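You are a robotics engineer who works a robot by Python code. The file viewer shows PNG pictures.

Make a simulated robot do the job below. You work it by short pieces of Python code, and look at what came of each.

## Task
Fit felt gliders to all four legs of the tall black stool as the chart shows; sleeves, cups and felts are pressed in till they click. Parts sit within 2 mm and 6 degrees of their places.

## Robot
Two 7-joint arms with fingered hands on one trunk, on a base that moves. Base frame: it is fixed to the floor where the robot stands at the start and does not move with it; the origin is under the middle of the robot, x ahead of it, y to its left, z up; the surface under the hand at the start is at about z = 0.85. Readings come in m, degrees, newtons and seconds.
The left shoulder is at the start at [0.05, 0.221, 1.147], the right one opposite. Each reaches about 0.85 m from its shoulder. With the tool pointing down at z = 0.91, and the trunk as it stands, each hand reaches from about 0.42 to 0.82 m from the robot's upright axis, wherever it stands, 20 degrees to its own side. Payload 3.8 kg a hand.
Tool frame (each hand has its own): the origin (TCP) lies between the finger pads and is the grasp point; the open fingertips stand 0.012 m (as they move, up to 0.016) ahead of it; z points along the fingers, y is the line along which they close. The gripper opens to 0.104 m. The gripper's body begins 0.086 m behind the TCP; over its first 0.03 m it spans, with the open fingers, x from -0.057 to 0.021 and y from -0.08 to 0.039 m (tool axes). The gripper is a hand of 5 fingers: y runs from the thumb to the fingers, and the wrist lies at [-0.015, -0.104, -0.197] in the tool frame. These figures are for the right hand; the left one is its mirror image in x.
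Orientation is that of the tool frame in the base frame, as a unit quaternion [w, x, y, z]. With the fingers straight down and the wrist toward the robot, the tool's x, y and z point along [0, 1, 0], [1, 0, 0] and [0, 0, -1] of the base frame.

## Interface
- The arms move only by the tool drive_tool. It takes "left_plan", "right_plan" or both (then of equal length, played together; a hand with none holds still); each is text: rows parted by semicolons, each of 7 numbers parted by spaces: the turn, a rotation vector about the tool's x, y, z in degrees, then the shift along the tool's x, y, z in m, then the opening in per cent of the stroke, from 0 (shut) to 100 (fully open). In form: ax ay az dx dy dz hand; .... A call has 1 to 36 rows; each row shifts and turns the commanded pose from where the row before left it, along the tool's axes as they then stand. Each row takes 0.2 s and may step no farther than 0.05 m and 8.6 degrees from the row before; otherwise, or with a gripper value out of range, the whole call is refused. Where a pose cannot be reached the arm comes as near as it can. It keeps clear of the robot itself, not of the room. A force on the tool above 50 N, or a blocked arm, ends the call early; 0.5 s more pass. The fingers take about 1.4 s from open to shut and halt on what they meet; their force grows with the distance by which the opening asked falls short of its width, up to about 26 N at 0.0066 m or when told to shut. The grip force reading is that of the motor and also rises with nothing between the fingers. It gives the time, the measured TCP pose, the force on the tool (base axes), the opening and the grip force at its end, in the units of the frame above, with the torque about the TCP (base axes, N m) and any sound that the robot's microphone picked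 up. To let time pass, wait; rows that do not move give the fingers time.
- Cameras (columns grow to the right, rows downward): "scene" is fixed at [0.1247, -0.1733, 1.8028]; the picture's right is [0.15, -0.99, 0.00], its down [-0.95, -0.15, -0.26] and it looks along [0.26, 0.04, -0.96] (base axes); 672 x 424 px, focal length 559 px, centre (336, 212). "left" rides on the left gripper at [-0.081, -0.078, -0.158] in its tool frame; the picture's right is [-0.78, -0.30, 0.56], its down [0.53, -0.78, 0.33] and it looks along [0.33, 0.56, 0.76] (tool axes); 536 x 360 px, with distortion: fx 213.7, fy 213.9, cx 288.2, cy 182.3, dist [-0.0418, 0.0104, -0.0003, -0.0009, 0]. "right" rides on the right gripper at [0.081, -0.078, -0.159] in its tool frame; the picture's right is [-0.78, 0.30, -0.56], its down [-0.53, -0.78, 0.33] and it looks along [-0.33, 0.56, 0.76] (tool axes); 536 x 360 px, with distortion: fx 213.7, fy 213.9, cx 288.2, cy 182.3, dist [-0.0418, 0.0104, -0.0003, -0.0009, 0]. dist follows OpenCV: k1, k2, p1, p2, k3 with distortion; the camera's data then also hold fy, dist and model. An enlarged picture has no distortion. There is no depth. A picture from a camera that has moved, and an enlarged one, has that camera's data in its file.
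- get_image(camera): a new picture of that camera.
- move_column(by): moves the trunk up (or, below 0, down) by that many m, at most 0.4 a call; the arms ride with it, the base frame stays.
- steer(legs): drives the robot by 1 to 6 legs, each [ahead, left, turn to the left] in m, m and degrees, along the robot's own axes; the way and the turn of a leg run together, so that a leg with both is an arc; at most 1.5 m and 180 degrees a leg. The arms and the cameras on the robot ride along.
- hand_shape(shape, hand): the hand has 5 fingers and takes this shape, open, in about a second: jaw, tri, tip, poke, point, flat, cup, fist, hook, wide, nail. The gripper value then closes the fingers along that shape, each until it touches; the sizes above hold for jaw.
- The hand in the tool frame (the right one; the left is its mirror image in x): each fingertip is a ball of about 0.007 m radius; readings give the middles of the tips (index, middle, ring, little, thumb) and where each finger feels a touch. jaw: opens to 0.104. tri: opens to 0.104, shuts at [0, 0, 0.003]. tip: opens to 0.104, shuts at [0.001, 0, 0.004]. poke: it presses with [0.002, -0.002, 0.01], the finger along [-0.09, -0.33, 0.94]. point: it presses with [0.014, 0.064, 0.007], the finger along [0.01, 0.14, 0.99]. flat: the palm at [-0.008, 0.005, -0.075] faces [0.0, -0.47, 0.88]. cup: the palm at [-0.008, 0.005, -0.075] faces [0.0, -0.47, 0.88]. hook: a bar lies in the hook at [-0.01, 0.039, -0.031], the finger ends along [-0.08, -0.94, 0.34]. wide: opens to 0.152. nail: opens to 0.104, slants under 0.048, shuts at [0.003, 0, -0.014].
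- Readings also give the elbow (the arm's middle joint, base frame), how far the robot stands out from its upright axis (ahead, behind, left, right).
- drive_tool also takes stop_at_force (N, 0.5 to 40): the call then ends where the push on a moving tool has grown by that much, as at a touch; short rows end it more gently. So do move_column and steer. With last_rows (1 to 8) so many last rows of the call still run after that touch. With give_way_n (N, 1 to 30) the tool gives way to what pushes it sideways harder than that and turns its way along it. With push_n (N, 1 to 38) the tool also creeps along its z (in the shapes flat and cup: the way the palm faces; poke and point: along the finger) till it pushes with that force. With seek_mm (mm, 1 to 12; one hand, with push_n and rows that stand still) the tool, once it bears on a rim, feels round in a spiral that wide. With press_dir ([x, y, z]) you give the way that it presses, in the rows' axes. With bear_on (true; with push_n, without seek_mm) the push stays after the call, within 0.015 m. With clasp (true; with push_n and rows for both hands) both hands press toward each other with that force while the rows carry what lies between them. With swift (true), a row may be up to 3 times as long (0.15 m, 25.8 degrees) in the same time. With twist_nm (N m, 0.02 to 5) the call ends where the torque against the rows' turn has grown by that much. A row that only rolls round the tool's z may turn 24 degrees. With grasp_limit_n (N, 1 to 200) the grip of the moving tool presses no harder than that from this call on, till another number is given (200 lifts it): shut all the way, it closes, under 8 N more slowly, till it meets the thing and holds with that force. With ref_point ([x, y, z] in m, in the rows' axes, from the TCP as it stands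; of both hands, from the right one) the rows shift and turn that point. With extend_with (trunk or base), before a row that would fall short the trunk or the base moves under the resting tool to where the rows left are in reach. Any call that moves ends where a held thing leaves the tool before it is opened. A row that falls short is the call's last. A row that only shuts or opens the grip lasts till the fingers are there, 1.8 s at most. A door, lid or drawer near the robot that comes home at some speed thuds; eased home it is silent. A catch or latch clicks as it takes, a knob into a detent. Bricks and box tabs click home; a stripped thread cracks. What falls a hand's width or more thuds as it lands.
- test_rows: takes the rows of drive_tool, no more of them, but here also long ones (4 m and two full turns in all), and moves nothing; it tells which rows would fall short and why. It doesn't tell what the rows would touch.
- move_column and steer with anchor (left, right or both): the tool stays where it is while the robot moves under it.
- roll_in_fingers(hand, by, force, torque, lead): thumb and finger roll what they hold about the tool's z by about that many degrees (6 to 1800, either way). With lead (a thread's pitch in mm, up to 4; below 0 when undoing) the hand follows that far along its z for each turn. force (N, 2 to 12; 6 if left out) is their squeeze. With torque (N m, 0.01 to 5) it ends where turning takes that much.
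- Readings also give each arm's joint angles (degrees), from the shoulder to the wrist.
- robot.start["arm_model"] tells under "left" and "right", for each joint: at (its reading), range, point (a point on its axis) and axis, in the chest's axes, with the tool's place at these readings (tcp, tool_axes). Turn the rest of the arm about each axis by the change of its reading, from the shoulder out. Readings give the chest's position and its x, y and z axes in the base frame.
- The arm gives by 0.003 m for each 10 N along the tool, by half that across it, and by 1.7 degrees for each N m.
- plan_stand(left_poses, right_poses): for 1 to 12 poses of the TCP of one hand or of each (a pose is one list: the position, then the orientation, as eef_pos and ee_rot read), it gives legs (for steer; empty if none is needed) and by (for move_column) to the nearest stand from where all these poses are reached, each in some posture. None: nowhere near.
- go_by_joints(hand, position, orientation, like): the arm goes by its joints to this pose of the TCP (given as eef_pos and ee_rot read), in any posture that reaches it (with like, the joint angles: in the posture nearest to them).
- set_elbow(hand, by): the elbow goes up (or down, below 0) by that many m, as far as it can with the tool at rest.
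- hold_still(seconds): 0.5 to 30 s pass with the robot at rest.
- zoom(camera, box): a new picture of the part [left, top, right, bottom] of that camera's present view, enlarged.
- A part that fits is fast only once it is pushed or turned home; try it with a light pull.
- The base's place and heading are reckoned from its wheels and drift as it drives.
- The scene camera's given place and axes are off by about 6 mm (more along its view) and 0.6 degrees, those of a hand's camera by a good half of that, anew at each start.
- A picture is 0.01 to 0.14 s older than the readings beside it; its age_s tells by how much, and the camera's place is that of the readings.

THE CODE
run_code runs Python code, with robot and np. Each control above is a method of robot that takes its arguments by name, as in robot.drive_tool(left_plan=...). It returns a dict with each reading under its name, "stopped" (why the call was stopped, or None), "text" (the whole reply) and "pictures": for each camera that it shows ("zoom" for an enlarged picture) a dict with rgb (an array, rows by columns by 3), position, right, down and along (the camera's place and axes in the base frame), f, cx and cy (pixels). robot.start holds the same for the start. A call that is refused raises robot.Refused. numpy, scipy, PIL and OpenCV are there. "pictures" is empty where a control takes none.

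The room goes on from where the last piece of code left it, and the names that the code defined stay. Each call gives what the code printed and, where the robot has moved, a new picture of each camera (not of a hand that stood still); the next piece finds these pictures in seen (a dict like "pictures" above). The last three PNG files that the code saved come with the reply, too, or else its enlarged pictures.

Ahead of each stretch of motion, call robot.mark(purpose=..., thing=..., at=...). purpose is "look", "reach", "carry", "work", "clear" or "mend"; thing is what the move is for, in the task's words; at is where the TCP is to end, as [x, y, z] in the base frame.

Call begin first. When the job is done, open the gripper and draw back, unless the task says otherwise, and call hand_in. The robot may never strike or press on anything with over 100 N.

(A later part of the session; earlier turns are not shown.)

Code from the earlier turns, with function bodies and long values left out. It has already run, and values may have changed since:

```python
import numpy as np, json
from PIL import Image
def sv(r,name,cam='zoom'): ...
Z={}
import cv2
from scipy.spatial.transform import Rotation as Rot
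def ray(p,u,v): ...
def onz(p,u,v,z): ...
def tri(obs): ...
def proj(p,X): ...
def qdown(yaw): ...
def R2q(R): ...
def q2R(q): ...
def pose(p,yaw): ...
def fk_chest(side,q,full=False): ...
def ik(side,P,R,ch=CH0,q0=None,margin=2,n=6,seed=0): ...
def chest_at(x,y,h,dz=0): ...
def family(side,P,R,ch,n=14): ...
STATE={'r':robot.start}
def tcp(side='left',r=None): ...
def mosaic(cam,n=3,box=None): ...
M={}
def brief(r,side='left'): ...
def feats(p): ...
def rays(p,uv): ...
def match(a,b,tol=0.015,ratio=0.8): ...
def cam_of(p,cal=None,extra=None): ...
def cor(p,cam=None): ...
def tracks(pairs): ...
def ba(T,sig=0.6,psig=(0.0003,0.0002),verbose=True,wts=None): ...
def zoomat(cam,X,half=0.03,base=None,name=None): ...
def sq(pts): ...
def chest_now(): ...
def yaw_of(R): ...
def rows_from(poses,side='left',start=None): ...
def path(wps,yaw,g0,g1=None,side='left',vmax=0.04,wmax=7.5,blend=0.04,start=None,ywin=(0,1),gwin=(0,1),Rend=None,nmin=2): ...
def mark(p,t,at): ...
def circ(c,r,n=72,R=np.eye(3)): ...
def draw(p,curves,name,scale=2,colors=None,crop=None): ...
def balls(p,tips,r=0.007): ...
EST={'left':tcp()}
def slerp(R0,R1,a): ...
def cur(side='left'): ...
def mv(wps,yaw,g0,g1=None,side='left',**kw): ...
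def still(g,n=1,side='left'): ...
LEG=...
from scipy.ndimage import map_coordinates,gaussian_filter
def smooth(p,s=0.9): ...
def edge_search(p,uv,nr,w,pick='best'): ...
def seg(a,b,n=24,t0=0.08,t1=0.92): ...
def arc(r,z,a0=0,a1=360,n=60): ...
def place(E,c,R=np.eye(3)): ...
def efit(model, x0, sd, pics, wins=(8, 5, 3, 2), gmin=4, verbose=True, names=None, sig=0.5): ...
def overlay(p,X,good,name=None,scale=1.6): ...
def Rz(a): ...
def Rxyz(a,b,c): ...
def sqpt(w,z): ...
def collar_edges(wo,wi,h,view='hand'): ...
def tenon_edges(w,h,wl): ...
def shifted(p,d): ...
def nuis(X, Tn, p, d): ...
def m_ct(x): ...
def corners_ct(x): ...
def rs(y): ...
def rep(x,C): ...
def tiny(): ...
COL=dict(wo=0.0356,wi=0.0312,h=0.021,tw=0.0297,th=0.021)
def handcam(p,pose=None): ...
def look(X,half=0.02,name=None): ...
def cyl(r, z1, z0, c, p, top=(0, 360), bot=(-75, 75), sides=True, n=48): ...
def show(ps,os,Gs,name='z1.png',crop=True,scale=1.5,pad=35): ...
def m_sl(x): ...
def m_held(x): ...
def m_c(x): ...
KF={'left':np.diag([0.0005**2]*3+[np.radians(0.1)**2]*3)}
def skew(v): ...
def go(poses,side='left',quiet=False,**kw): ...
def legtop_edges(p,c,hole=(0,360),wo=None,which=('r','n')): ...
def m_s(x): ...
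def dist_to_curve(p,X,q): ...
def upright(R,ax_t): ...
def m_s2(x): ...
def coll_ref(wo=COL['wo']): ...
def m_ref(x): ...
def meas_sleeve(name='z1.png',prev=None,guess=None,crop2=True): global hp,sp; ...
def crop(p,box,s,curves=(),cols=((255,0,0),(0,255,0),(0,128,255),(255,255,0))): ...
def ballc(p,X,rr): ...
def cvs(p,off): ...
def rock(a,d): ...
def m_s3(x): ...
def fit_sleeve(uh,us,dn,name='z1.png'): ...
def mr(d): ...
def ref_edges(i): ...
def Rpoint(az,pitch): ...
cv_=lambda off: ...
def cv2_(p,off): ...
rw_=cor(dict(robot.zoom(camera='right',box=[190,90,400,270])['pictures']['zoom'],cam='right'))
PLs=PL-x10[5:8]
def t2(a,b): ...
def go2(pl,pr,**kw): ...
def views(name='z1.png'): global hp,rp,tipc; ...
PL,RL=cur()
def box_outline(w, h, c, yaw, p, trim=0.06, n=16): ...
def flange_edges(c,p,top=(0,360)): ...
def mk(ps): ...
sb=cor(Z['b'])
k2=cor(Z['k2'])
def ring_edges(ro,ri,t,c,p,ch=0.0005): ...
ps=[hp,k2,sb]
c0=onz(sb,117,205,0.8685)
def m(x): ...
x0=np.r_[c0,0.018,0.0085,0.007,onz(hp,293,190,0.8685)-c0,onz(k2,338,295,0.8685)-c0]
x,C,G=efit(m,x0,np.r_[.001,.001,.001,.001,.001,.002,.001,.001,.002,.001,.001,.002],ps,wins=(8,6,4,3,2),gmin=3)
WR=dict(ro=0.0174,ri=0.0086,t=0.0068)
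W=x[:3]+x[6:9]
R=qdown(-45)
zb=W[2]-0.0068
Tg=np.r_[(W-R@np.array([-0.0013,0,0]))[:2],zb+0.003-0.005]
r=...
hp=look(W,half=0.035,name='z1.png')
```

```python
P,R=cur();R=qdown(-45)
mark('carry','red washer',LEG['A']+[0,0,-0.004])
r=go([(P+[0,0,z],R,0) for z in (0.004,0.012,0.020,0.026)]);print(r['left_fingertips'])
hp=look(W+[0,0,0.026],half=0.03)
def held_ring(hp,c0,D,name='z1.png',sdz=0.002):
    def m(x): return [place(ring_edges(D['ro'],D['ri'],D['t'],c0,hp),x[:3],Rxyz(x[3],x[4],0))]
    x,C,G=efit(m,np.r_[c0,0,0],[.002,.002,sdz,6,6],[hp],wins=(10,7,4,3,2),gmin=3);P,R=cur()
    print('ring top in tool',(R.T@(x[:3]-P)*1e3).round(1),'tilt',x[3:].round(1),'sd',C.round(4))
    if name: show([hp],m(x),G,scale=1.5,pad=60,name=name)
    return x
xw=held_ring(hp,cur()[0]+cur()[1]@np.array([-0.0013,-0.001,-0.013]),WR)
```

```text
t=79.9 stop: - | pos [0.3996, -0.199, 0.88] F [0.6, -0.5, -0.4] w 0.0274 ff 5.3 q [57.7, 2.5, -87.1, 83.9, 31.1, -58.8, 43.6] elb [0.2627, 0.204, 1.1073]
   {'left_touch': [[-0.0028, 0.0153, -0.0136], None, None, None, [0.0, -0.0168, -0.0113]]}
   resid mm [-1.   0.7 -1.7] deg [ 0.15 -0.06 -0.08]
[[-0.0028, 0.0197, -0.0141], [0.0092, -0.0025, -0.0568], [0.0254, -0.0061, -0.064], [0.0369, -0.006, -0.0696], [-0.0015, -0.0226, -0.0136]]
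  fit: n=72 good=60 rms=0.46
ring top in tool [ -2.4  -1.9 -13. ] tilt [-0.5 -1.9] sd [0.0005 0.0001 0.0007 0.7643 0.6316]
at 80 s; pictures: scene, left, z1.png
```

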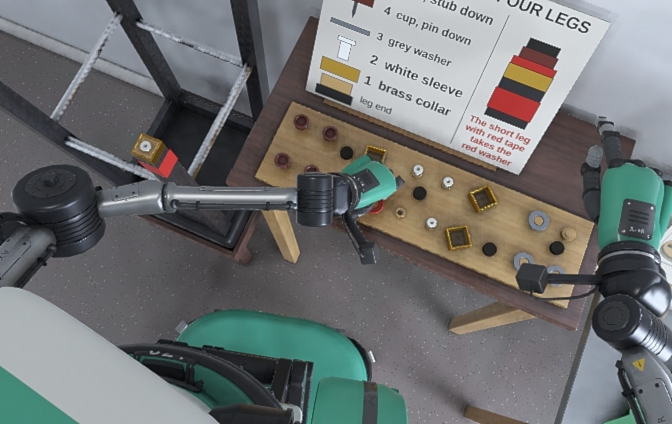

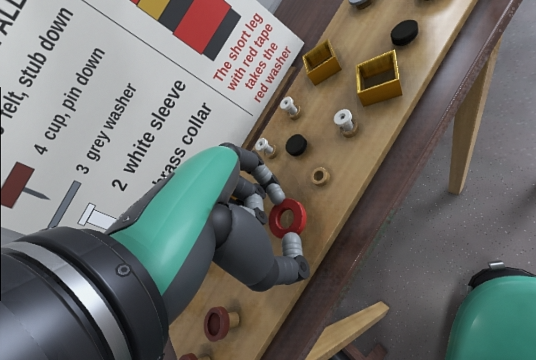

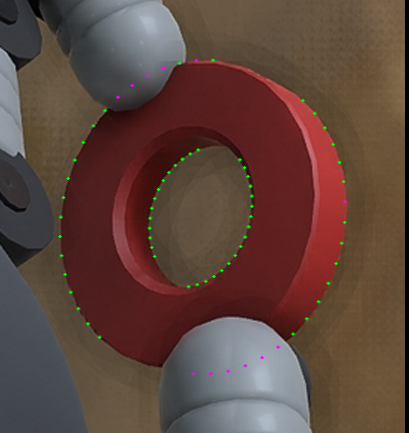

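```python
def coarse(p,X,Tn,rng=26):
    im=smooth(p);gx=np.gradient(im,axis=1);gy=np.gradient(im,axis=0);Hh,Ww=im.shape[:2]
    uv=proj(p,X);t=proj(p,X+1e-4*Tn)-uv;t/=np.linalg.norm(t,axis=1,keepdims=True);n=np.c_[-t[:,1],t[:,0]]
    s=np.arange(-rng,rng+1);U=np.clip(np.round(uv[:,0,None,None]-.5+s[None,None,:]).astype(int),0,Ww-1);V=np.clip(np.round(uv[:,1,None,None]-.5+s[None,:,None]).astype(int),0,Hh-1)
    a=np.linalg.norm(gx[V,U]*n[:,0,None,None,None]+gy[V,U]*n[:,1,None,None,None],axis=3);b=np.linalg.norm(gx[V,U]*t[:,0,None,None,None]+gy[V,U]*t[:,1,None,None,None],axis=3)
    sc=gaussian_filter(np.clip(a-1.5*b,0,8).mean(0),1.0);i,j=np.unravel_index(sc.argmax(),sc.shape)
    c=X.mean(0);u0=proj(p,c)[0];return onz(p,u0[0]+s[j],u0[1]+s[i],c[2])-c,sc.max()/np.median(sc)
def hidden(p,X,polys):
    uv=proj(p,X);h=np.zeros(len(X),bool)
    for Pl in polys:
        hull=cv2.convexHull(proj(p,Pl).astype(np.float32));h|=np.array([cv2.pointPolygonTest(hull,(float(a),float(b)),True)>-4 for a,b in uv])
    return h
def hand_polys(p):
    P,R=cur();t=np.array(STATE['r']['left_fingertips']);out=[]
    def cap(a,b,ra,rb): return np.r_[ballc(p,P+R@a,ra),ballc(p,P+R@b,rb)]
    nail=STATE['r']['left_shape']=='nail'
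    dv=np.array([0,0.017,-0.006]) if nail else np.array([0,0.012,-0.012])
    for i in ([0,1] if STATE['r']['left_shape']=='tri' else [0]):
        out+=[cap(t[i],t[i]+dv,0.008,0.009),cap(t[i]+dv,np.array([t[i][0],0.035,-0.04]),0.009,0.01)]
    th=t[4]+dv*[1,-1.2,1.1];out+=[cap(t[4],th,0.0088,0.011),cap(th,np.array([0,-0.045,-0.05]),0.011,0.014),cap(np.array([0,-0.04,-0.055]),np.array([0,-0.04,-0.09]),0.02,0.02)]
    if STATE['r']['left_shape']!='tri': out+=[cap(np.array([0.009,0.004,-0.032]),np.array([0.009,0.03,-0.04]),0.009,0.01)]
    return out
def fit_leg(p,c0,yaw,edges,polys=(),sdz=0.002,extra_sd=(0.0007,0.0007),rng=26,wins=(5,4,3,2)):
    # edges(c) -> (outline of the collar or tenon, features on the axis)
    polys=list(polys)+hand_polys(p);c0=np.array(c0,float)
    def full(x,Ea,Eb):
        a=place(Ea,x[:3],Rz(x[3]));b=place(Eb,np.r_[x[:2]+x[4:6],x[2]]);return np.r_[a[0],b[0]],np.r_[a[1],b[1]]
    for it in range(2):
        Ea,Eb=edges(c0,yaw,p);x0=np.r_[c0,yaw,0,0];X,Tn=full(x0,Ea,Eb);keep=~hidden(p,X,polys)
        if it==0: d,q=coarse(p,X[keep],Tn[keep],rng);c0=c0+d
    m=lambda x:[tuple(a[keep] for a in full(x,Ea,Eb))]
    x,C,G=efit(m,x0,np.r_[.002,.002,sdz,2,extra_sd],[p],wins=wins,gmin=3)
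    ax=np.r_[x[:2]+x[4:6],x[2]];print('  leg axis',ax,'yaw %.1f'%x[3],'outline off',(-x[4:6]*1e3).round(1),'sd',(C[:3]*1e3).round(2),'coarse',(d*1e3).round(1),round(q,1))
    return ax,x,m(x)[0],G[0]
def e_sleeve(c,yaw,p):
    return box_outline(COL['wo'],0.021,c,yaw,p,n=22),[(X+[0,0,0.0054],T) for X,T in flange_edges(c,p)]
def ring_poly(x,D): Rs=Rxyz(x[3],x[4],0);return np.r_[circ(x[:3],D['ro'],R=Rs),circ(x[:3]-Rs@[0,0,D['t']],D['ro'],R=Rs)]
P,R=cur();wt=R.T@(xw[:3]-P);A=LEG['A'];R=qdown(-45)
Tg=A+[0.0008,0,0.0054+0.028+0.0068]-R@wt
mark('carry','red washer',Tg-[0,0,0.033])
r=go(mv([(P[0],P[1],0.97),(0.40,0.06,1.04),Tg+[0,0,0.012],Tg],-45,0,blend=0.06));print(r['left_fingertips'])
hp=look(A+[0,0,0.02],half=0.038)
P,R=cur();xw=held_ring(hp,P+R@wt,WR,name=None)
ax,xl,o,g=fit_leg(hp,A+[0.0008,0,0.0005],-13.8,e_sleeve,[ring_poly(xw,WR)])
ow=place(ring_edges(WR['ro'],WR['ri'],WR['t'],xw[:3],hp),xw[:3],Rxyz(xw[3],xw[4],0))
show([hp],[(np.r_[o[0],ow[0]],)],[np.r_[g,np.ones(len(ow[0]),bool)]],scale=1.6,pad=30)
```

```text
t=83.1 stop: - | pos [0.4071, 0.1613, 1.022] F [0.1, -0.1, 0.3] w 0.0273 ff 5.1 q [58.3, 72.2, -63.7, 127.4, 73.2, -54.6, 9.4] elb [0.1215, 0.4901, 1.2192]
   {'left_touch': [[-0.0024, 0.015, -0.0125], None, None, None, [0.0001, -0.0172, -0.0108]]}
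   resid mm [ 1.  -1.2 -0.8] deg [-0.13  0.32 -0.08]
[[-0.0028, 0.0197, -0.0141], [0.0092, -0.0025, -0.0568], [0.0254, -0.0061, -0.064], [0.0369, -0.006, -0.0696], [-0.0015, -0.0226, -0.0136]]
  fit: n=72 good=59 rms=0.43
ring top in tool [ -2.4  -2.1 -12.9] tilt [-0.5 -2.6] sd [0.0006 0.0001 0.0008 0.868  0.7508]
  fit: n=102 good=93 rms=0.31
  leg axis [0.4022 0.1629 0.9972] yaw -14.0 outline off [ 0.5 -0. ] sd [0.32 0.06 0.73] coarse [-0.2  0.7  0. ] 3.5
at 83 s; pictures: scene, left, z1.png
```

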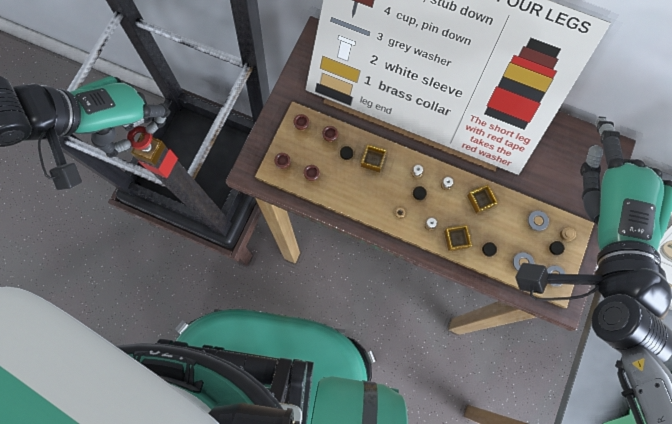

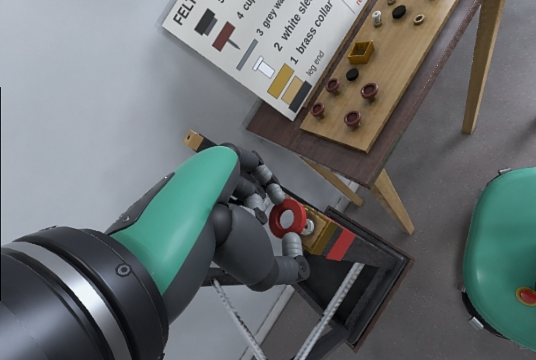

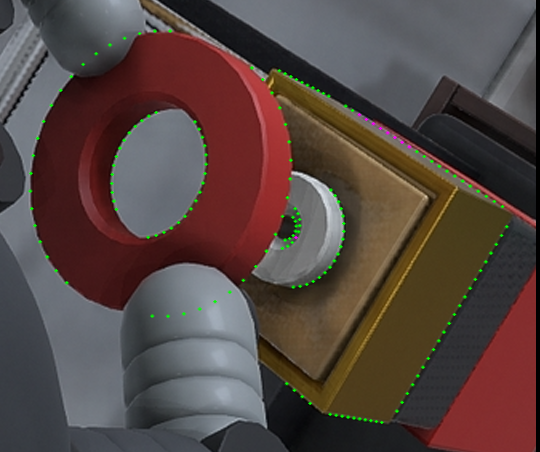

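```python
P,R=cur();Rs=Rxyz(xw[3],xw[4],0);wb=xw[:3]-Rs@[0,0,WR['t']];d=ax-wb;print('shift',d*1e3)
Tg=P+d
mark('carry','red washer',Tg)
r=go(mv([Tg+[0,0,0.018],Tg+[0,0,0.009]],-45,0,vmax=0.012,blend=0.01,Rend=R),quiet=True)
r=go([(Tg+[0,0,z],R,0) for z in (0.006,0.003,0.001,-0.001,-0.003)],stop_at_force=2);print('above seat',(cur()[0][2]-Tg[2])*1e3)
hp=look(A+[0,0,0.003],half=0.03,name='z1.png')
```

```text
shift [ -1.8297   1.2762 -31.2777]
t=85.6 stop: stopped in row 5 (left hand): the force on the tool changed by as much as was asked; the commanded pose now li | pos [0.4049, 0.1638, 0.9906] F [-0.3, -0.1, 1.0] w 0.0277 ff 4.8 q [57.0, 72.0, -68.3, 126.1, 69.2, -50.1, 9.7] elb [0.1202, 0.4908, 1.2134]
   {'left_touch': [[-0.0039, 0.0164, -0.0128], None, None, None, [0.0, -0.0167, -0.0105]]}
   resid mm [-0.1  0.7  2.6] deg [ 0.    0.3  -0.04]
above seat -0.41922458966103804
at 86 s; pictures: scene, left, z1.png
```

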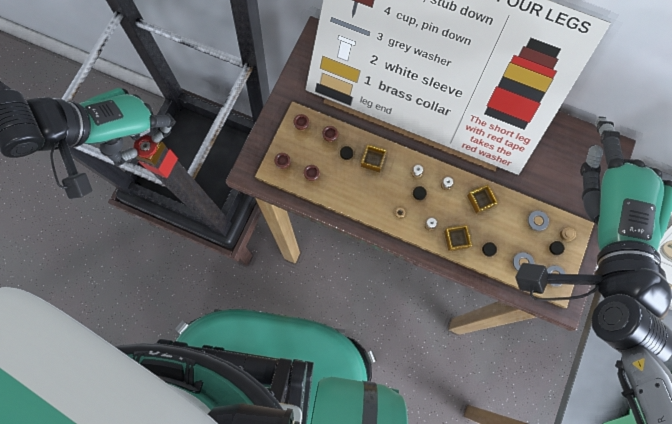

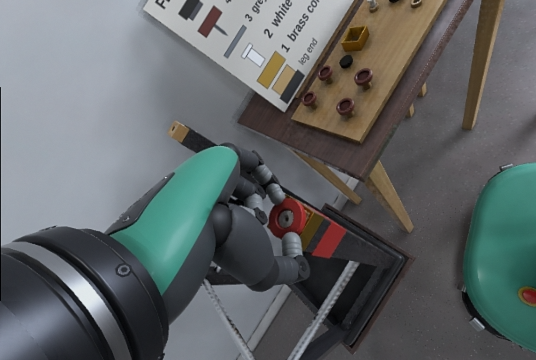

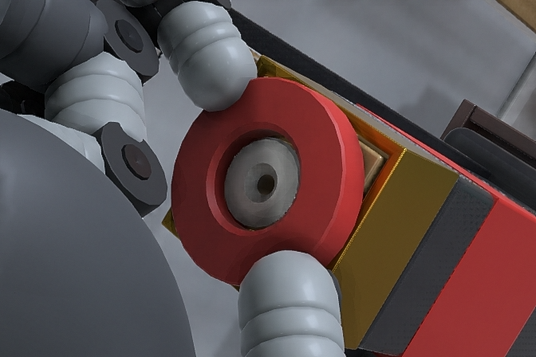

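```python
a=cor(Z['a']);CUPS={k:onz(a,*uv,0.888) for k,uv in {'c1':(253,78),'c2':(354,118),'c3':(185,213),'c4':(289,256)}.items()};print(CUPS)
P,R=cur();mark('clear','red washer',P+[0,0,0.04])
r=go([(P,R,38),(P+[0,0,0.001],R,44),(P+[0,0,0.003],R,44)],quiet=True)
Cc=CUPS['c3'];mark('reach','cup',Cc+[0,0,-0.014])
r=go(mv([P+[0,0,0.045],(Cc[0],Cc[1]+0.03,1.0),(Cc[0],Cc[1],0.95),Cc+[0,0,0.012]],-25,44,42,blend=0.05,vmax=0.035));print(r['left_fingertips'])
hp=look(Cc+[0,0,-0.004],half=0.028,name='z1.png');Z['cup']=hp
sp=cor(zoomat('scene',A,half=0.02,name='z2.png'))
```

```text
{'c1': array([ 0.5271, -0.0542,  0.888 ]), 'c2': array([ 0.5134, -0.1078,  0.888 ]), 'c3': array([ 0.4508, -0.033 ,  0.888 ]), 'c4': array([ 0.4365, -0.0874,  0.888 ])}
t=90.1 stop: - | pos [0.4513, -0.0329, 0.8986] F [0.5, 0.0, -0.6] w 0.0443 ff 0.0 q [55.1, 27.4, -79.5, 102.8, 28.0, -65.7, 53.4] elb [0.24, 0.3298, 1.1134]
   resid mm [ 0.5  0.1 -1.4] deg [ 0.19  0.12 -0.32]
[[-0.0014, 0.0288, -0.0148], [0.0089, -0.0043, -0.048], [0.0245, -0.007, -0.0546], [0.0362, -0.008, -0.0628], [-0.0031, -0.0297, -0.0152]]
at 90 s; pictures: scene, left, z1.png, z2.png
```

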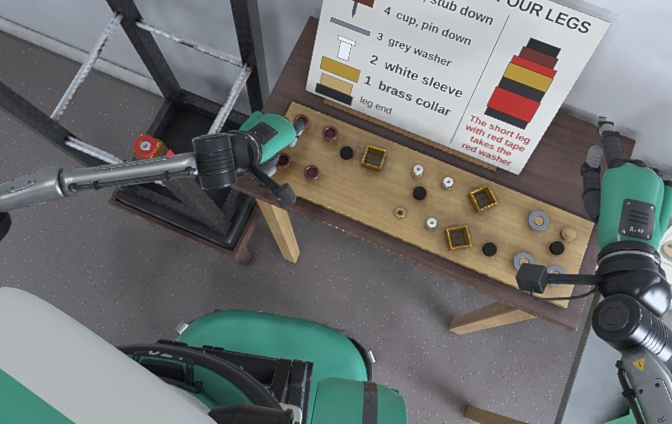

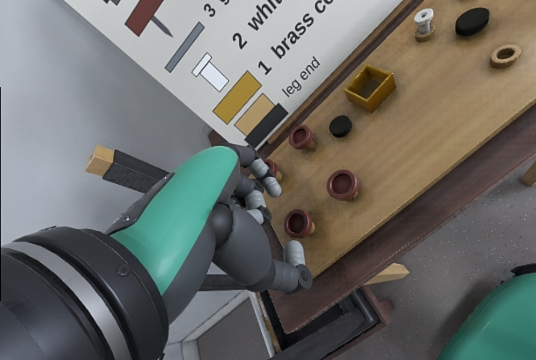

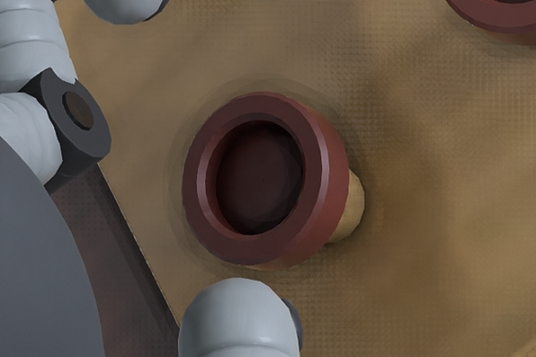

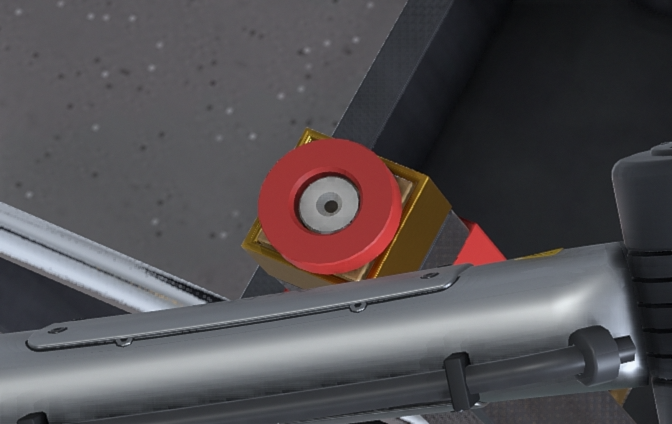

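```python
l2=cor(M['L2']);uv=proj(l2,Cc)[0];b=[int(uv[0]-110),int(uv[1]-110)]
l2c=dict(l2,rgb=l2['rgb'][b[1]:b[1]+220,b[0]:b[0]+220].copy(),cx=l2['cx']-b[0],cy=l2['cy']-b[1]);l2c.pop('sm',None)
def cup_edges(D,c,p):
    ro,ri,t=D['ro'],D['ri'],D['t'];ch=0.001
    return cyl(ro,-ch,-ch,c,p,top=(100,260),bot=None,sides=False)+cyl(ro,0,-t+ch,c,p,top=None,bot=(-75,75),sides=False)+cyl(ri,-ch,0,c,p,top=(-70,70),bot=None,sides=False)+cyl(ro,-ch,-t+ch,c,p,top=None,bot=None)
ps=[hp,l2c,a]
def m(x):
    out=[]
    for i,p in enumerate(ps):
        X,Tn=place(cup_edges(dict(ro=x[3],ri=x[4],t=x[5]),Cc,p)[:3],x[:3]);out.append((X+(x[6+3*i:9+3*i] if i<2 else 0),Tn))
    return out
x0=np.r_[Cc,0.0143,0.009,0.009,np.zeros(6)]
for i in (0,1): x0[6+3*i:9+3*i]=coarse(ps[i],*m(x0)[i])[0]
print(x0)
x,C,G=efit(m,x0,np.r_[.001,.001,.002,.001,.001,.002,.001,.001,.0015,.001,.001,.0015],ps,wins=(8,6,4,3,2),gmin=3);rep(x,C);show(ps,m(x),G,scale=2,pad=15)
```

```text
[ 0.4508 -0.033   0.888   0.0143  0.009   0.009   0.0003  0.001   0.      0.0003  0.0001  0.    ]
  fit: n=177 good=156 rms=0.31
[ 0.4513 -0.0329  0.8882  0.014   0.0093  0.0084  0.0002  0.0011 -0.0002  0.0003  0.0003 -0.0004]
[0.0005 0.0003 0.0013 0.0001 0.0001 0.0004 0.0005 0.0003 0.0009 0.0006 0.0004 0.0009]
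at 90 s; pictures: z1.png
```

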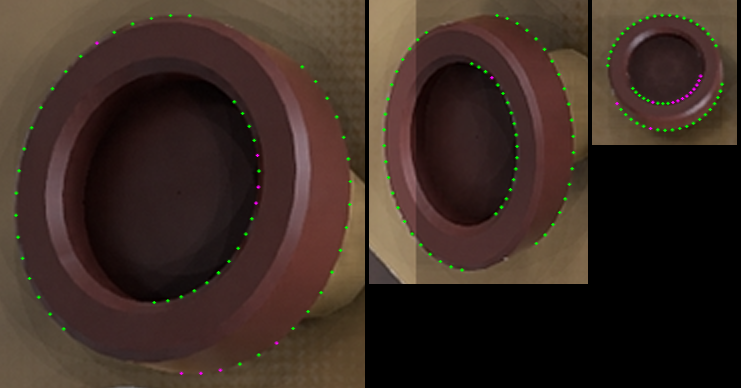

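```python
CUP=dict(ro=0.0140,ri=0.0093,t=0.0084)
Cc=x[:3]+x[6:9];R=qdown(-25);Tg=Cc-R@np.array([-0.002,-0.0008,-0.0150])
mark('reach','cup',Tg)
r=go(mv([Tg+[0,0,0.012],Tg],-25,42,38,vmax=0.012,blend=0.008),quiet=True)
r=go(still(0),grasp_limit_n=7);print(r['left_fingertips'])
def held(hp,c0,edges,D,name='z1.png',sdz=0.002,st=6,rng=22):
    polys=hand_polys(hp);c0=np.array(c0)
    X,Tn=place(edges(D,c0,hp),c0);keep=~hidden(hp,X,polys);c0=c0+coarse(hp,X[keep],Tn[keep],rng)[0]
    E=edges(D,c0,hp);keep=~hidden(hp,place(E,c0)[0],polys)
    def m(x): return [tuple(a[keep] for a in place(E,x[:3],Rxyz(x[3],x[4],0)))]
    x,C,G=efit(m,np.r_[c0,0,0],[.002,.002,sdz,st,st],[hp],wins=(9,6,4,3,2),gmin=2.5);P,R=cur()
    print('  part top in tool',(R.T@(x[:3]-P)*1e3).round(1),'tilt',x[3:].round(1),'sd',(C[:3]*1e3).round(2),C[3:].round(1))
    if name: show([hp],m(x),G,scale=1.5,pad=60,name=name)
    return x,m(x)[0],G[0]
hp=look(Cc,half=0.028)
xc,_,_=held(hp,Cc,cup_edges,CUP)
```

```text
t=92.5 stop: - | pos [0.4529, -0.0318, 0.8737] F [0.2, -0.22, 0.08] w 0.0236 ff 7.4 q [53.0, 26.9, -80.3, 99.8, 25.5, -62.8, 53.9] elb [0.235, 0.326, 1.1033]
   {'left_touch': [[-0.002, 0.0133, -0.0104], None, None, None, [-0.0016, -0.0148, -0.0112]]}
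   resid mm [ 0.1 -1.   0.2] deg [ 0.17 -0.04  0.1 ]
[[-0.0032, 0.0183, -0.0136], [0.0087, -0.0042, -0.0488], [0.0253, -0.0063, -0.0577], [0.0362, -0.0082, -0.065], [-0.0022, -0.0213, -0.0154]]
  fit: n=44 good=39 rms=0.29
  part top in tool [ -1.8  -1.8 -14.2] tilt [-0.9 -0.5] sd [0.59 0.18 0.86] [1.  0.9]
at 93 s; pictures: scene, left, z1.png
```

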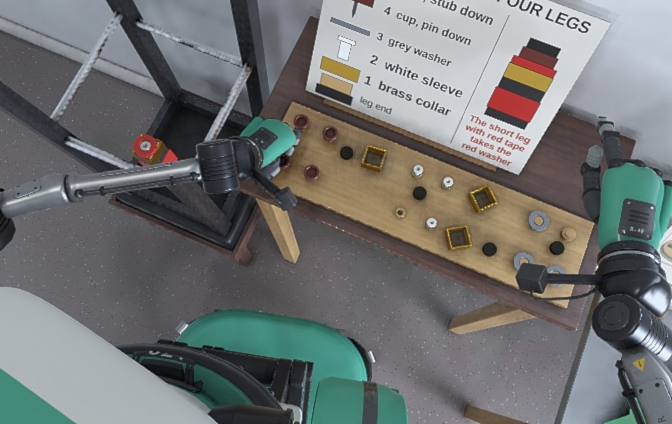

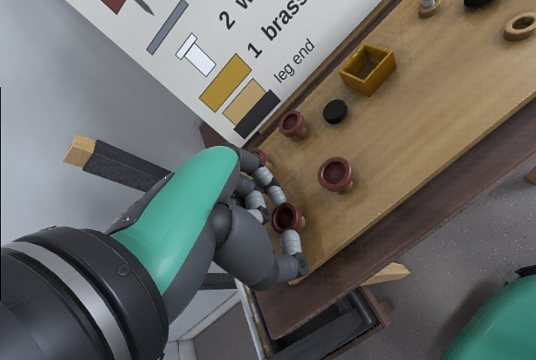

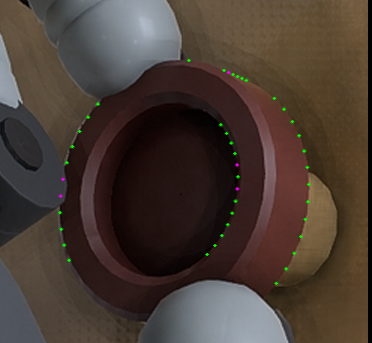

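```python
def e_washer(D):
    def f(c,yaw,p):
        Eb=cyl(0.0033,0.0054,0,c,p,bot=None,sides=False,n=24)+[arc(0.0018,0.0037,n=16)]
        Ea=box_outline(COL['wo'],0.021,c,yaw,p,n=22)
        Eb+=[(X+[0,0,D['t']],T) for X,T in ring_edges(D['ro'],D['ri'],D['t'],c,p)[:2]] if D.get('use',False) else []
        return Ea,Eb
    return f
def part_poly(x,D): return ring_poly(x,D)
P,R=cur();ct=R.T@(xc[:3]-P);R2=qdown(-45);A=np.array([0.4022,0.1629,0.9968])
Tg=A+[0,0,0.0068+0.034+CUP['t']]-R2@ct
mark('carry','cup',Tg-[0,0,0.034])
pp=[(P+[0,0,z],R,0) for z in (0.004,0.012,0.024)]
pp+=path([(P[0],P[1],0.99),(0.42,0.09,1.055),Tg+[0,0,0.015],Tg],-45,0,blend=0.05,start=pp[-1][:2],vmax=0.035)
r=go(pp);print(r['left_fingertips'])
hp=look(A+[0,0,0.025],half=0.04);P,R=cur()
xc,oc,gc=held(hp,P+R@ct,cup_edges,CUP,name=None)
ax,xl,o,g=fit_leg(hp,A,-13.8,e_washer(WR),[part_poly(xc,CUP),circ(A+[0,0,0.0068],0.0174)*1][:1])
show([hp],[(np.r_[o[0],oc[0]],)],[np.r_[g,gc]],scale=1.6,pad=30)
rp=cor(zoomat('scene',A+[0,0,0.025],half=0.02,name='z2.png'))
```

```text
t=95.8 stop: - | pos [0.4057, 0.1632, 1.0316] F [0.2, -0.6, 0.6] w 0.0208 ff 7.0 q [58.5, 73.0, -62.7, 128.3, 73.6, -55.0, 9.9] elb [0.1206, 0.4931, 1.2246]
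   {'left_touch': [[-0.0008, 0.0139, -0.0092], None, None, None, [-0.0008, -0.014, -0.0092]]}
   resid mm [ 1.   0.3 -0.2] deg [-0.27 -0.24  0.18]
[[-0.0026, 0.0182, -0.0127], [0.0095, -0.0025, -0.0578], [0.0261, -0.0039, -0.0654], [0.0378, -0.0052, -0.0703], [-0.0035, -0.0197, -0.0147]]
  fit: n=41 good=38 rms=0.33
  part top in tool [ -2.4  -1.9 -13.2] tilt [ 0.2 -1.8] sd [0.7  0.17 0.99] [1.7 1.1]
  fit: n=116 good=101 rms=0.34
  leg axis [0.4014 0.1628 0.9968] yaw -14.5 outline off [ 0.5 -0. ] sd [0.31 0.07 0.69] coarse [-0.9 -0.   0. ] 4.0
at 96 s; pictures: scene, left, z1.png, z2.png
```

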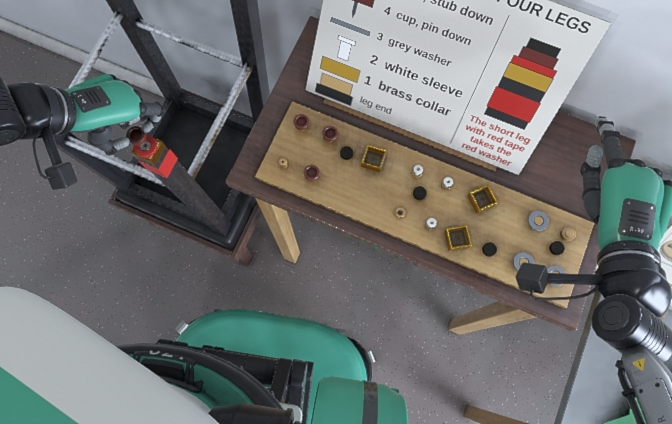

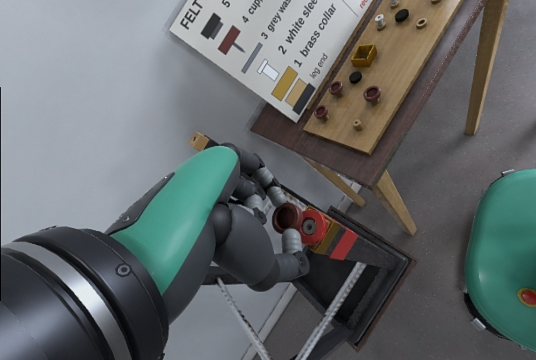

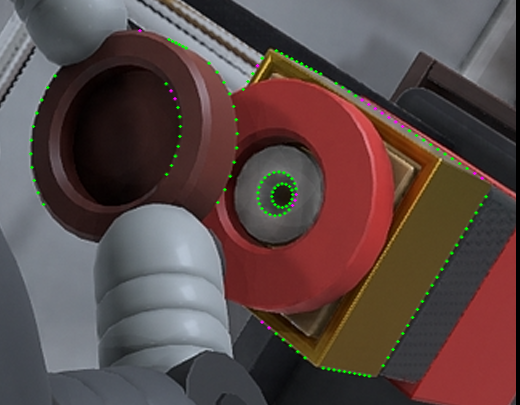

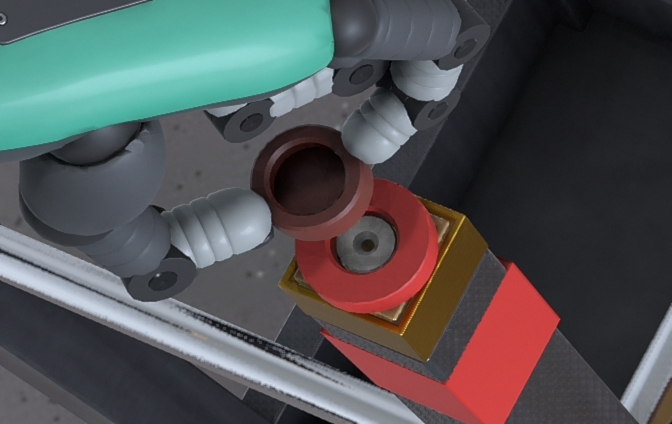

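```python
P,R=cur();Rs=Rxyz(xc[3],xc[4],0);cb=xc[:3]-Rs@[0,0,CUP['t']];pin=xc[:3]-Rs@[0,0,0.016]
d=np.r_[(ax-pin)[:2],ax[2]+0.0068-cb[2]];print('shift',d*1e3);Tg=P+d
mark('work','cup',Tg)
pp=[(Tg+[0,0,z],R,0) for z in (0.028,0.023,0.018,0.014,0.010,0.007,0.004,0.002,0.0,-0.002,-0.004)]
r=go(pp,stop_at_force=9);print('above seat',(cur()[0][2]-Tg[2])*1e3,r['left_fingertips'])
hp=look(A+[0,0,0.01],half=0.03,name='z1.png')
```

```text
shift [ -1.2331   0.077  -32.8798]
t=98.4 stop: - | pos [0.4053, 0.1643, 0.9991] F [1.8, 2.1, 8.0] w 0.0212 ff 7.1 q [54.8, 72.2, -64.8, 127.0, 68.8, -51.1, 10.2] elb [0.1185, 0.4933, 1.2118]
   {'left_touch': [[-0.0007, 0.013, -0.0101], None, None, None, [-0.0001, -0.0134, -0.0089]], 'heard': 'snap'}
   resid mm [1.4 1.1 4.3] deg [-0.03 -0.39  0.39]
above seat 0.30103710235207526 [[-0.0026, 0.0182, -0.0127], [0.0095, -0.0025, -0.0578], [0.0261, -0.0039, -0.0654], [0.0378, -0.0052, -0.0703], [-0.0019, -0.0196, -0.0152]]
at 98 s; pictures: scene, left, z1.png
```

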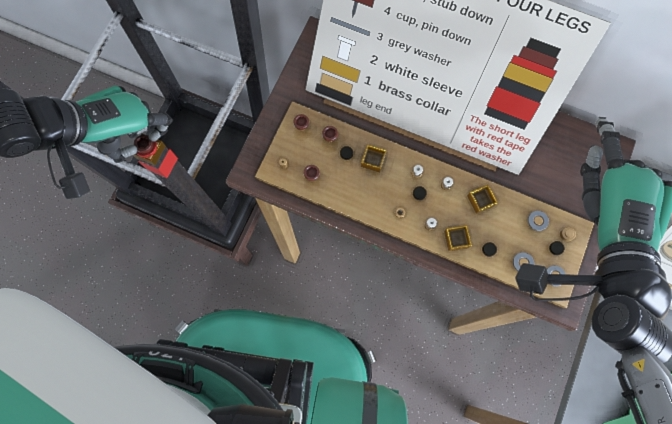

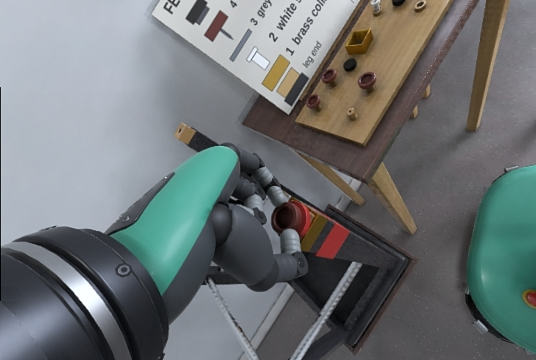

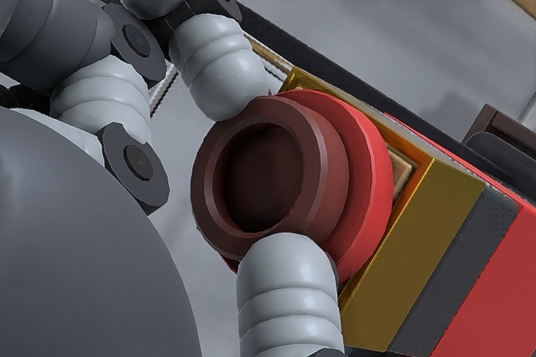

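```python
P,R=cur();mark('work','cup',P+[0,0,0.001])
r=go([(P+[0,0,z],R,0) for z in (0.002,0.0038,0.0043,0.0043,0.0043)]);tiny()
```

```text
t=99.5 stop: - | pos [0.4052, 0.1643, 0.9995] F [2.37, 0.18, 1.16] w 0.0211 ff 7.1 q [54.9, 72.3, -64.7, 127.1, 69.1, -51.4, 10.2] elb [0.1185, 0.4933, 1.2118]
   {'left_touch': [[-0.0011, 0.0134, -0.0086], None, None, None, [0.0007, -0.0142, -0.0092]]}
   resid mm [ 0.8  0.7 -3.9] deg [-0.12 -0.13  0.36]
at 100 s; pictures: scene
```

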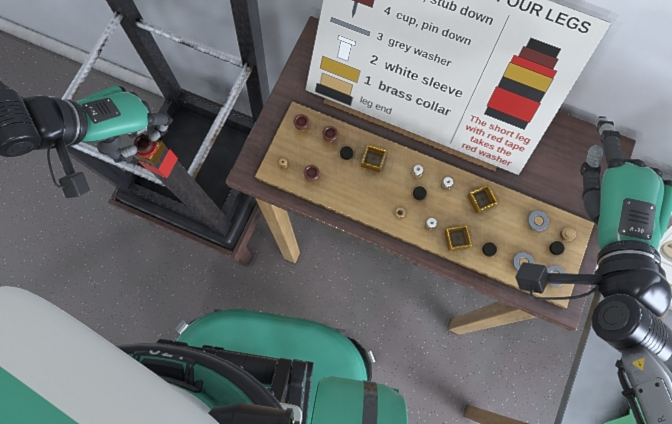

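```python
def go(poses,side='left',quiet=False,**kw):
    P0,R0=EST[side]
    r=robot.drive_tool(**{side+'_plan':rows_from(poses,side,start=EST[side])},**kw);STATE['r']=r
    P,R=tcp(side,r);Pp,Rp=np.array(poses[-1][0]),poses[-1][1]
    free=r['stopped'] is None and 'push_n' not in kw
    Fo=np.array(r.get(side+'_mean force',r[side+'_ft_force']))
    e=np.r_[P-Pp,Rot.from_matrix(R@Rp.T).as_rotvec()]
    if not quiet or 'heard' in r or r['stopped']:
        print('t=%.1f'%r['time_s'],'STOP '+r['stopped'][:60] if r['stopped'] else '','pos',r[side+'_eef_pos'],'F',Fo,'w',r[side+'_width'],'ff',r[side+'_finger_force'],'q',np.round(r[side+'_joint angles']).astype(int).tolist(),'elb',np.round(r[side+'_elbow'],2),'res',(e[:3]*1e3).round(1))
        ex={k:v for k,v in r.items() if k not in robot.start and 'joints allow' not in k and 'mean force' not in k and not k.startswith('stopped') and not k.startswith('right')}
        if 'left_touch' in ex: ex['left_touch']=[None if t is None else (np.array(t)*1e3).round(1).tolist() for t in ex['left_touch']]
        if ex: print('  ',ex)
    F=np.eye(6);F[:3,3:]=-skew(Pp-P0);L=np.linalg.norm(Pp-P0)
    C=F@KF[side]@F.T+np.diag([(0.0001+0.001*L)**2]*3+[np.radians(0.02+0.1*L)**2]*3)
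    loaded=np.linalg.norm(Fo)>2.0
    if free and loaded and np.linalg.norm(e[:3])<0.015:
        KF[side]=C;EST[side]=(Pp,Rp);return r
    if not free: C[2,2]+=0.02**2;e[2]-=Fo[2]*0.0003*loaded
    if 'seek_mm' in kw or 'give_way_n' in kw or np.linalg.norm(e[:2])>0.004: C[0,0]+=0.01**2;C[1,1]+=0.01**2
    if abs(e[2])>0.0028: C[2,2]+=0.02**2
    if np.degrees(np.linalg.norm(e[3:]))>1.2: C[3:,3:]+=np.eye(3)*np.radians(2)**2
    K=C@np.linalg.inv(C+np.diag([0.0007**2]*3+[np.radians(0.2)**2]*3));d=K@e;KF[side]=(np.eye(6)-K)@C
    EST[side]=(Pp+d[:3],Rot.from_rotvec(d[3:]).as_matrix()@Rp)
    return r
P,R=cur();EST['left']=(np.r_[P[:2],0.9988],R);P=cur()[0]
r=go([(P+[0,0,z],R,0) for z in (0.0015,0.0027,0.0027,0.0027)])
FELT={'f1':onz(a,412,186,0.8714),'f2':np.array([0.4339,-0.2789,0.8714])};c_=cor(Z['c']);FELT['f3']=onz(c_,184,208,0.8714);FELT['f4']=onz(c_,422,204,0.8714);print(FELT)
hp=look(A+[0,0,0.01],half=0.03,name='z1.png')
```

```text
t=100.4  pos [0.4047, 0.1644, 0.9994] F [ 3.09 -0.86 -3.42] w 0.0207 ff 6.7 q [55, 72, -65, 127, 69, -52, 10] elb [0.12 0.49 1.21] res [ 0.1  0.6 -2.1]
   {'left_touch': [[-1.6, 13.0, -8.9], None, None, None, [0.8, -13.3, -10.1]]}
{'f1': array([ 0.4883, -0.1412,  0.8714]), 'f2': array([ 0.4339, -0.2789,  0.8714]), 'f3': array([ 0.3525, -0.4076,  0.8714]), 'f4': array([ 0.3719, -0.5211,  0.8714])}
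at 100 s; pictures: scene, z1.png
```

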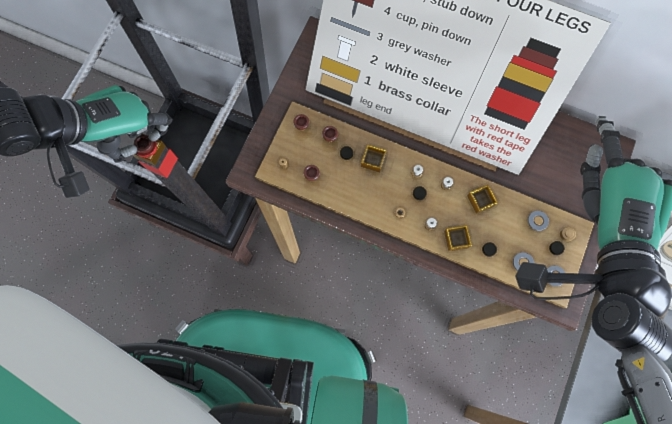

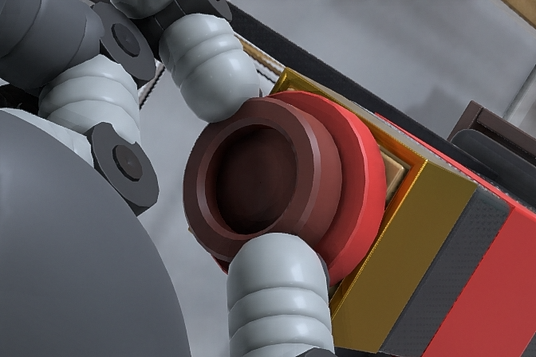

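```python
P,R=cur()
def ontool(p,u,v,xv,P,R):
    o,d=ray(p,u,v);o=R.T@(o-P);d=R.T@d;return ((o+d*(xv-o[0])/d[0])*1e3).round(0)
print('now mid DIP',ontool(hp,125,162,0.002,P,R),'mid PIP',ontool(hp,120,38,0.002,P,R))
q=Z['cup'];print('open mid DIP',ontool(q,77,110,0.002,*q['est']))
lw=look(P+R@np.array([0,0,-0.03]),half=0.05,name='z1.png')
print('ring knuckle (tri, side view)',ontool(rw_,378/1.7,372/1.7,0.018,PLs,RL),ontool(rw_,347/1.7,315/1.7,0.018,PLs,RL))
```

```text
now mid DIP [  2.  -3. -40.] mid PIP [  2.  22. -33.]
open mid DIP [  2.   2. -31.]
ring knuckle (tri, side view) [ 18.  16. -34.] [ 18.  -7. -46.]
at 100 s; pictures: z1.png
```

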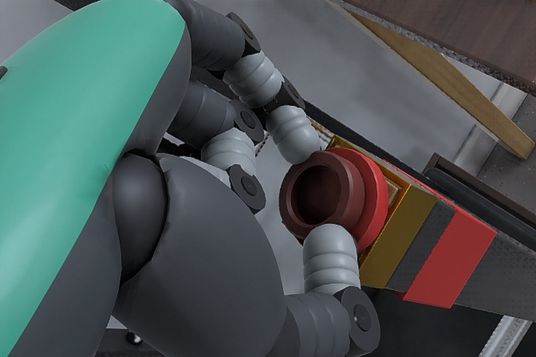

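```python
P,R=cur();mark('clear','cup',P+[0,0,0.04])
r=go([(P-[0,0,0.001],R,30),(P,R,36),(P+[0,0,0.004],R,36)],quiet=True)
Fe=FELT['f1'];mark('reach','felt',Fe+[0,0,-0.012])
r=go(mv([P+[0,0,0.04],(0.45,0.02,1.02),(Fe[0],Fe[1],0.96),Fe+[0,0,0.016]],-32,36,34,blend=0.05,vmax=0.035));print(r['left_fingertips'])
hp=look(Fe+[0,0,-0.003],half=0.03,name='z1.png');Z['felt']=hp
sp=cor(zoomat('scene',A+[0,0,0.01],half=0.02,name='z2.png'))
```

```text
t=106.2  pos [0.487, -0.1417, 0.8891] F [0.3 0.6 0.2] w 0.0357 ff 0.0 q [58, 6, -80, 78, 31, -60, 44] elb [0.26 0.22 1.11] res [-1.3 -0.5  1.7]
[[-0.0025, 0.0248, -0.0128], [0.009, -0.0034, -0.0484], [0.0247, -0.0067, -0.0555], [0.0361, -0.0087, -0.0616], [-0.0018, -0.0258, -0.0154]]
at 106 s; pictures: scene, left, z1.png, z2.png
```

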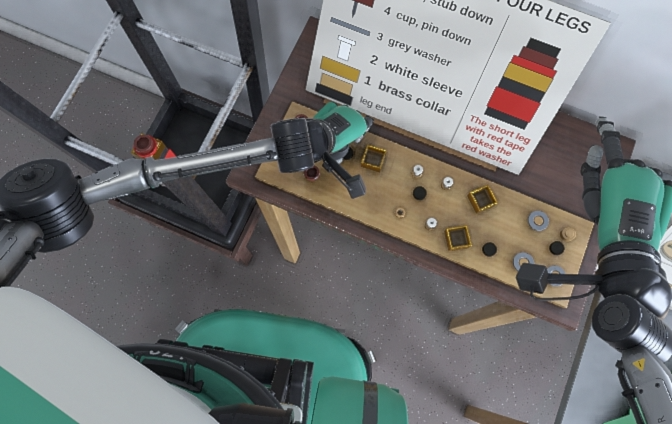

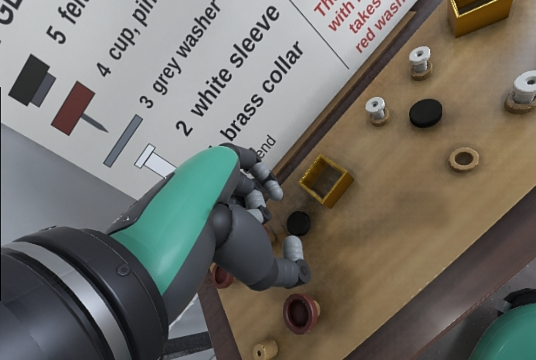

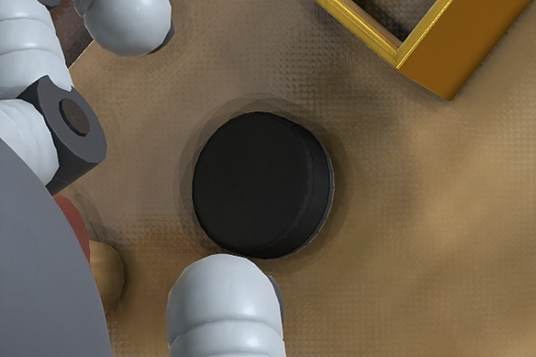

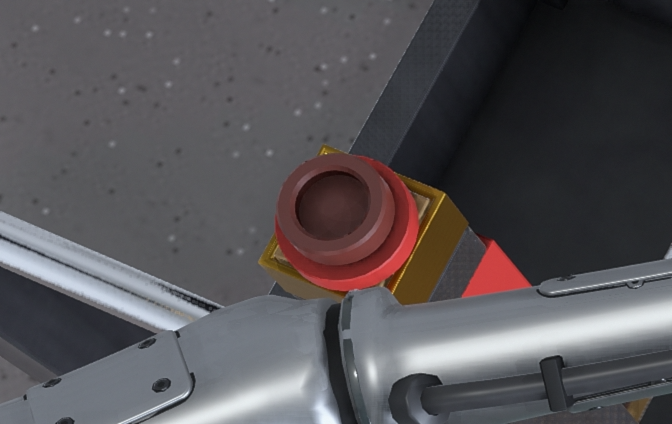

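```python
s12=cor(Z['c12']);k2=cor(Z['k2']);r1=cor(Z['c12r'])
def felt_edges(D,c,p):
    ro,t=D['ro'],D['t'];ch=0.0006
    return cyl(ro,-ch,-ch,c,p,top=(100,260),bot=None,sides=False)+cyl(ro,0,-t+ch,c,p,top=None,bot=(-80,-30),sides=False,n=72)+cyl(ro,0,-t+ch,c,p,top=None,bot=(30,80),sides=False,n=72)+cyl(ro,0,-t+ch,c,p,top=None,bot=(-30,30),sides=False,n=36)+cyl(ro,-ch,-t+ch,c,p,top=None,bot=None)
ps=[hp,r1,s12]
def m(x):
    out=[]
    for i,p in enumerate(ps):
        X,Tn=place(felt_edges(dict(ro=x[3],t=x[4]),Fe,p)[:4],x[:3]);out.append((X+(x[5+3*i:8+3*i] if i<2 else 0),Tn))
    return out
x0=np.r_[Fe,0.012,0.006,np.zeros(6)]
for i in (0,1): x0[5+3*i:8+3*i]=coarse(ps[i],*m(x0)[i])[0]
x,C,G=efit(m,x0,np.r_[.001,.001,.001,.001,.002,.001,.001,.0015,.001,.001,.0015],ps,wins=(8,6,4,3,2),gmin=3);rep(x,C);show(ps,m(x),G,scale=2,pad=15)
Image.fromarray(np.hstack([crop(k2,(195,15,305,125),4),crop(hp,(260,130,370,240),4)])).save('z2.png')
```

```text
fit: n=141 good=139 rms=0.24
[ 0.4887 -0.1414  0.8718  0.012   0.007   0.0021  0.001   0.0001 -0.0005  0.0001  0.0001]
[0.0003 0.0001 0.0008 0.0001 0.0004 0.0005 0.0002 0.0008 0.0003 0.0005 0.0012]
at 106 s; pictures: z1.png, z2.png
```

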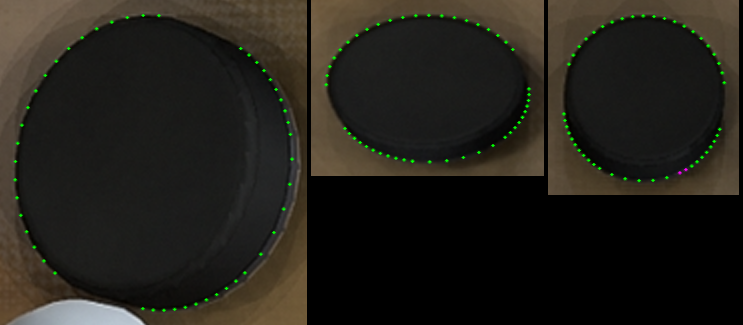

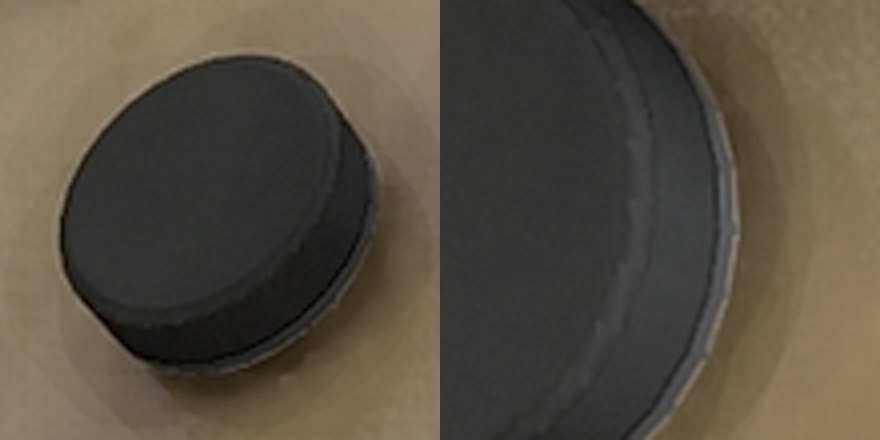

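```python
FEL=dict(ro=0.012,t=0.007)
Fe=x[:3]+x[5:8];R=qdown(-32);Tg=Fe-R@np.array([-0.0022,-0.0012,-0.0130])
mark('reach','felt',Tg)
r=go(mv([Tg+[0,0,0.014],Tg],-32,34,33,vmax=0.012,blend=0.008))
r=go(still(0),grasp_limit_n=6)
P,R=cur();mark('carry','felt',A+[0,0,0.01])
r=go([(P+[0,0,z],R,0) for z in (0.004,0.012,0.020,0.028)]);print(r['left_fingertips'])
hp=look(Fe+[0,0,0.028],half=0.028);P,R=cur()
xf,_,_=held(hp,Fe+[0,0,0.028],felt_edges,FEL)
```

```text
t=107.5  pos [0.4937, -0.1392, 0.8592] F [ 0.5 -0.2  1.7] w 0.0343 ff 0.0 q [57, 5, -81, 73, 30, -55, 44] elb [0.26 0.22 1.11] res [0.7 0.  0.2]
   {'left_touch': [None, None, [29.6, 10.1, -30.4], None, None]}
t=109.0  pos [0.4936, -0.1387, 0.8588] F [-0.16 -0.26  0.99] w 0.0181 ff 6.3 q [57, 5, -81, 73, 30, -55, 44] elb [0.26 0.22 1.11] res [ 0.4  0.5 -0.2]
   {'left_touch': [[-3.1, 11.6, -11.9], None, None, None, [-2.9, -13.1, -13.3]]}
t=110.2  pos [0.493, -0.1399, 0.8857] F [-0.1  1.  -0.2] w 0.0174 ff 6.1 q [58, 6, -80, 76, 32, -59, 43] elb [0.26 0.22 1.11] res [-0.3 -0.8 -1.3]
   {'left_touch': [[-3.9, 11.0, -12.0], None, None, None, [-2.1, -11.7, -13.9]]}
[[-0.0029, 0.0159, -0.0133], [0.0093, -0.0034, -0.0581], [0.0246, -0.0049, -0.066], [0.0365, -0.0057, -0.0702], [-0.003, -0.0183, -0.015]]
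  fit: n=32 good=32 rms=0.16
  part top in tool [ -3.   -1.1 -12.9] tilt [0.  1.4] sd [0.67 0.14 0.94] [2.  1.3]
at 110 s; pictures: scene, left, z1.png
```

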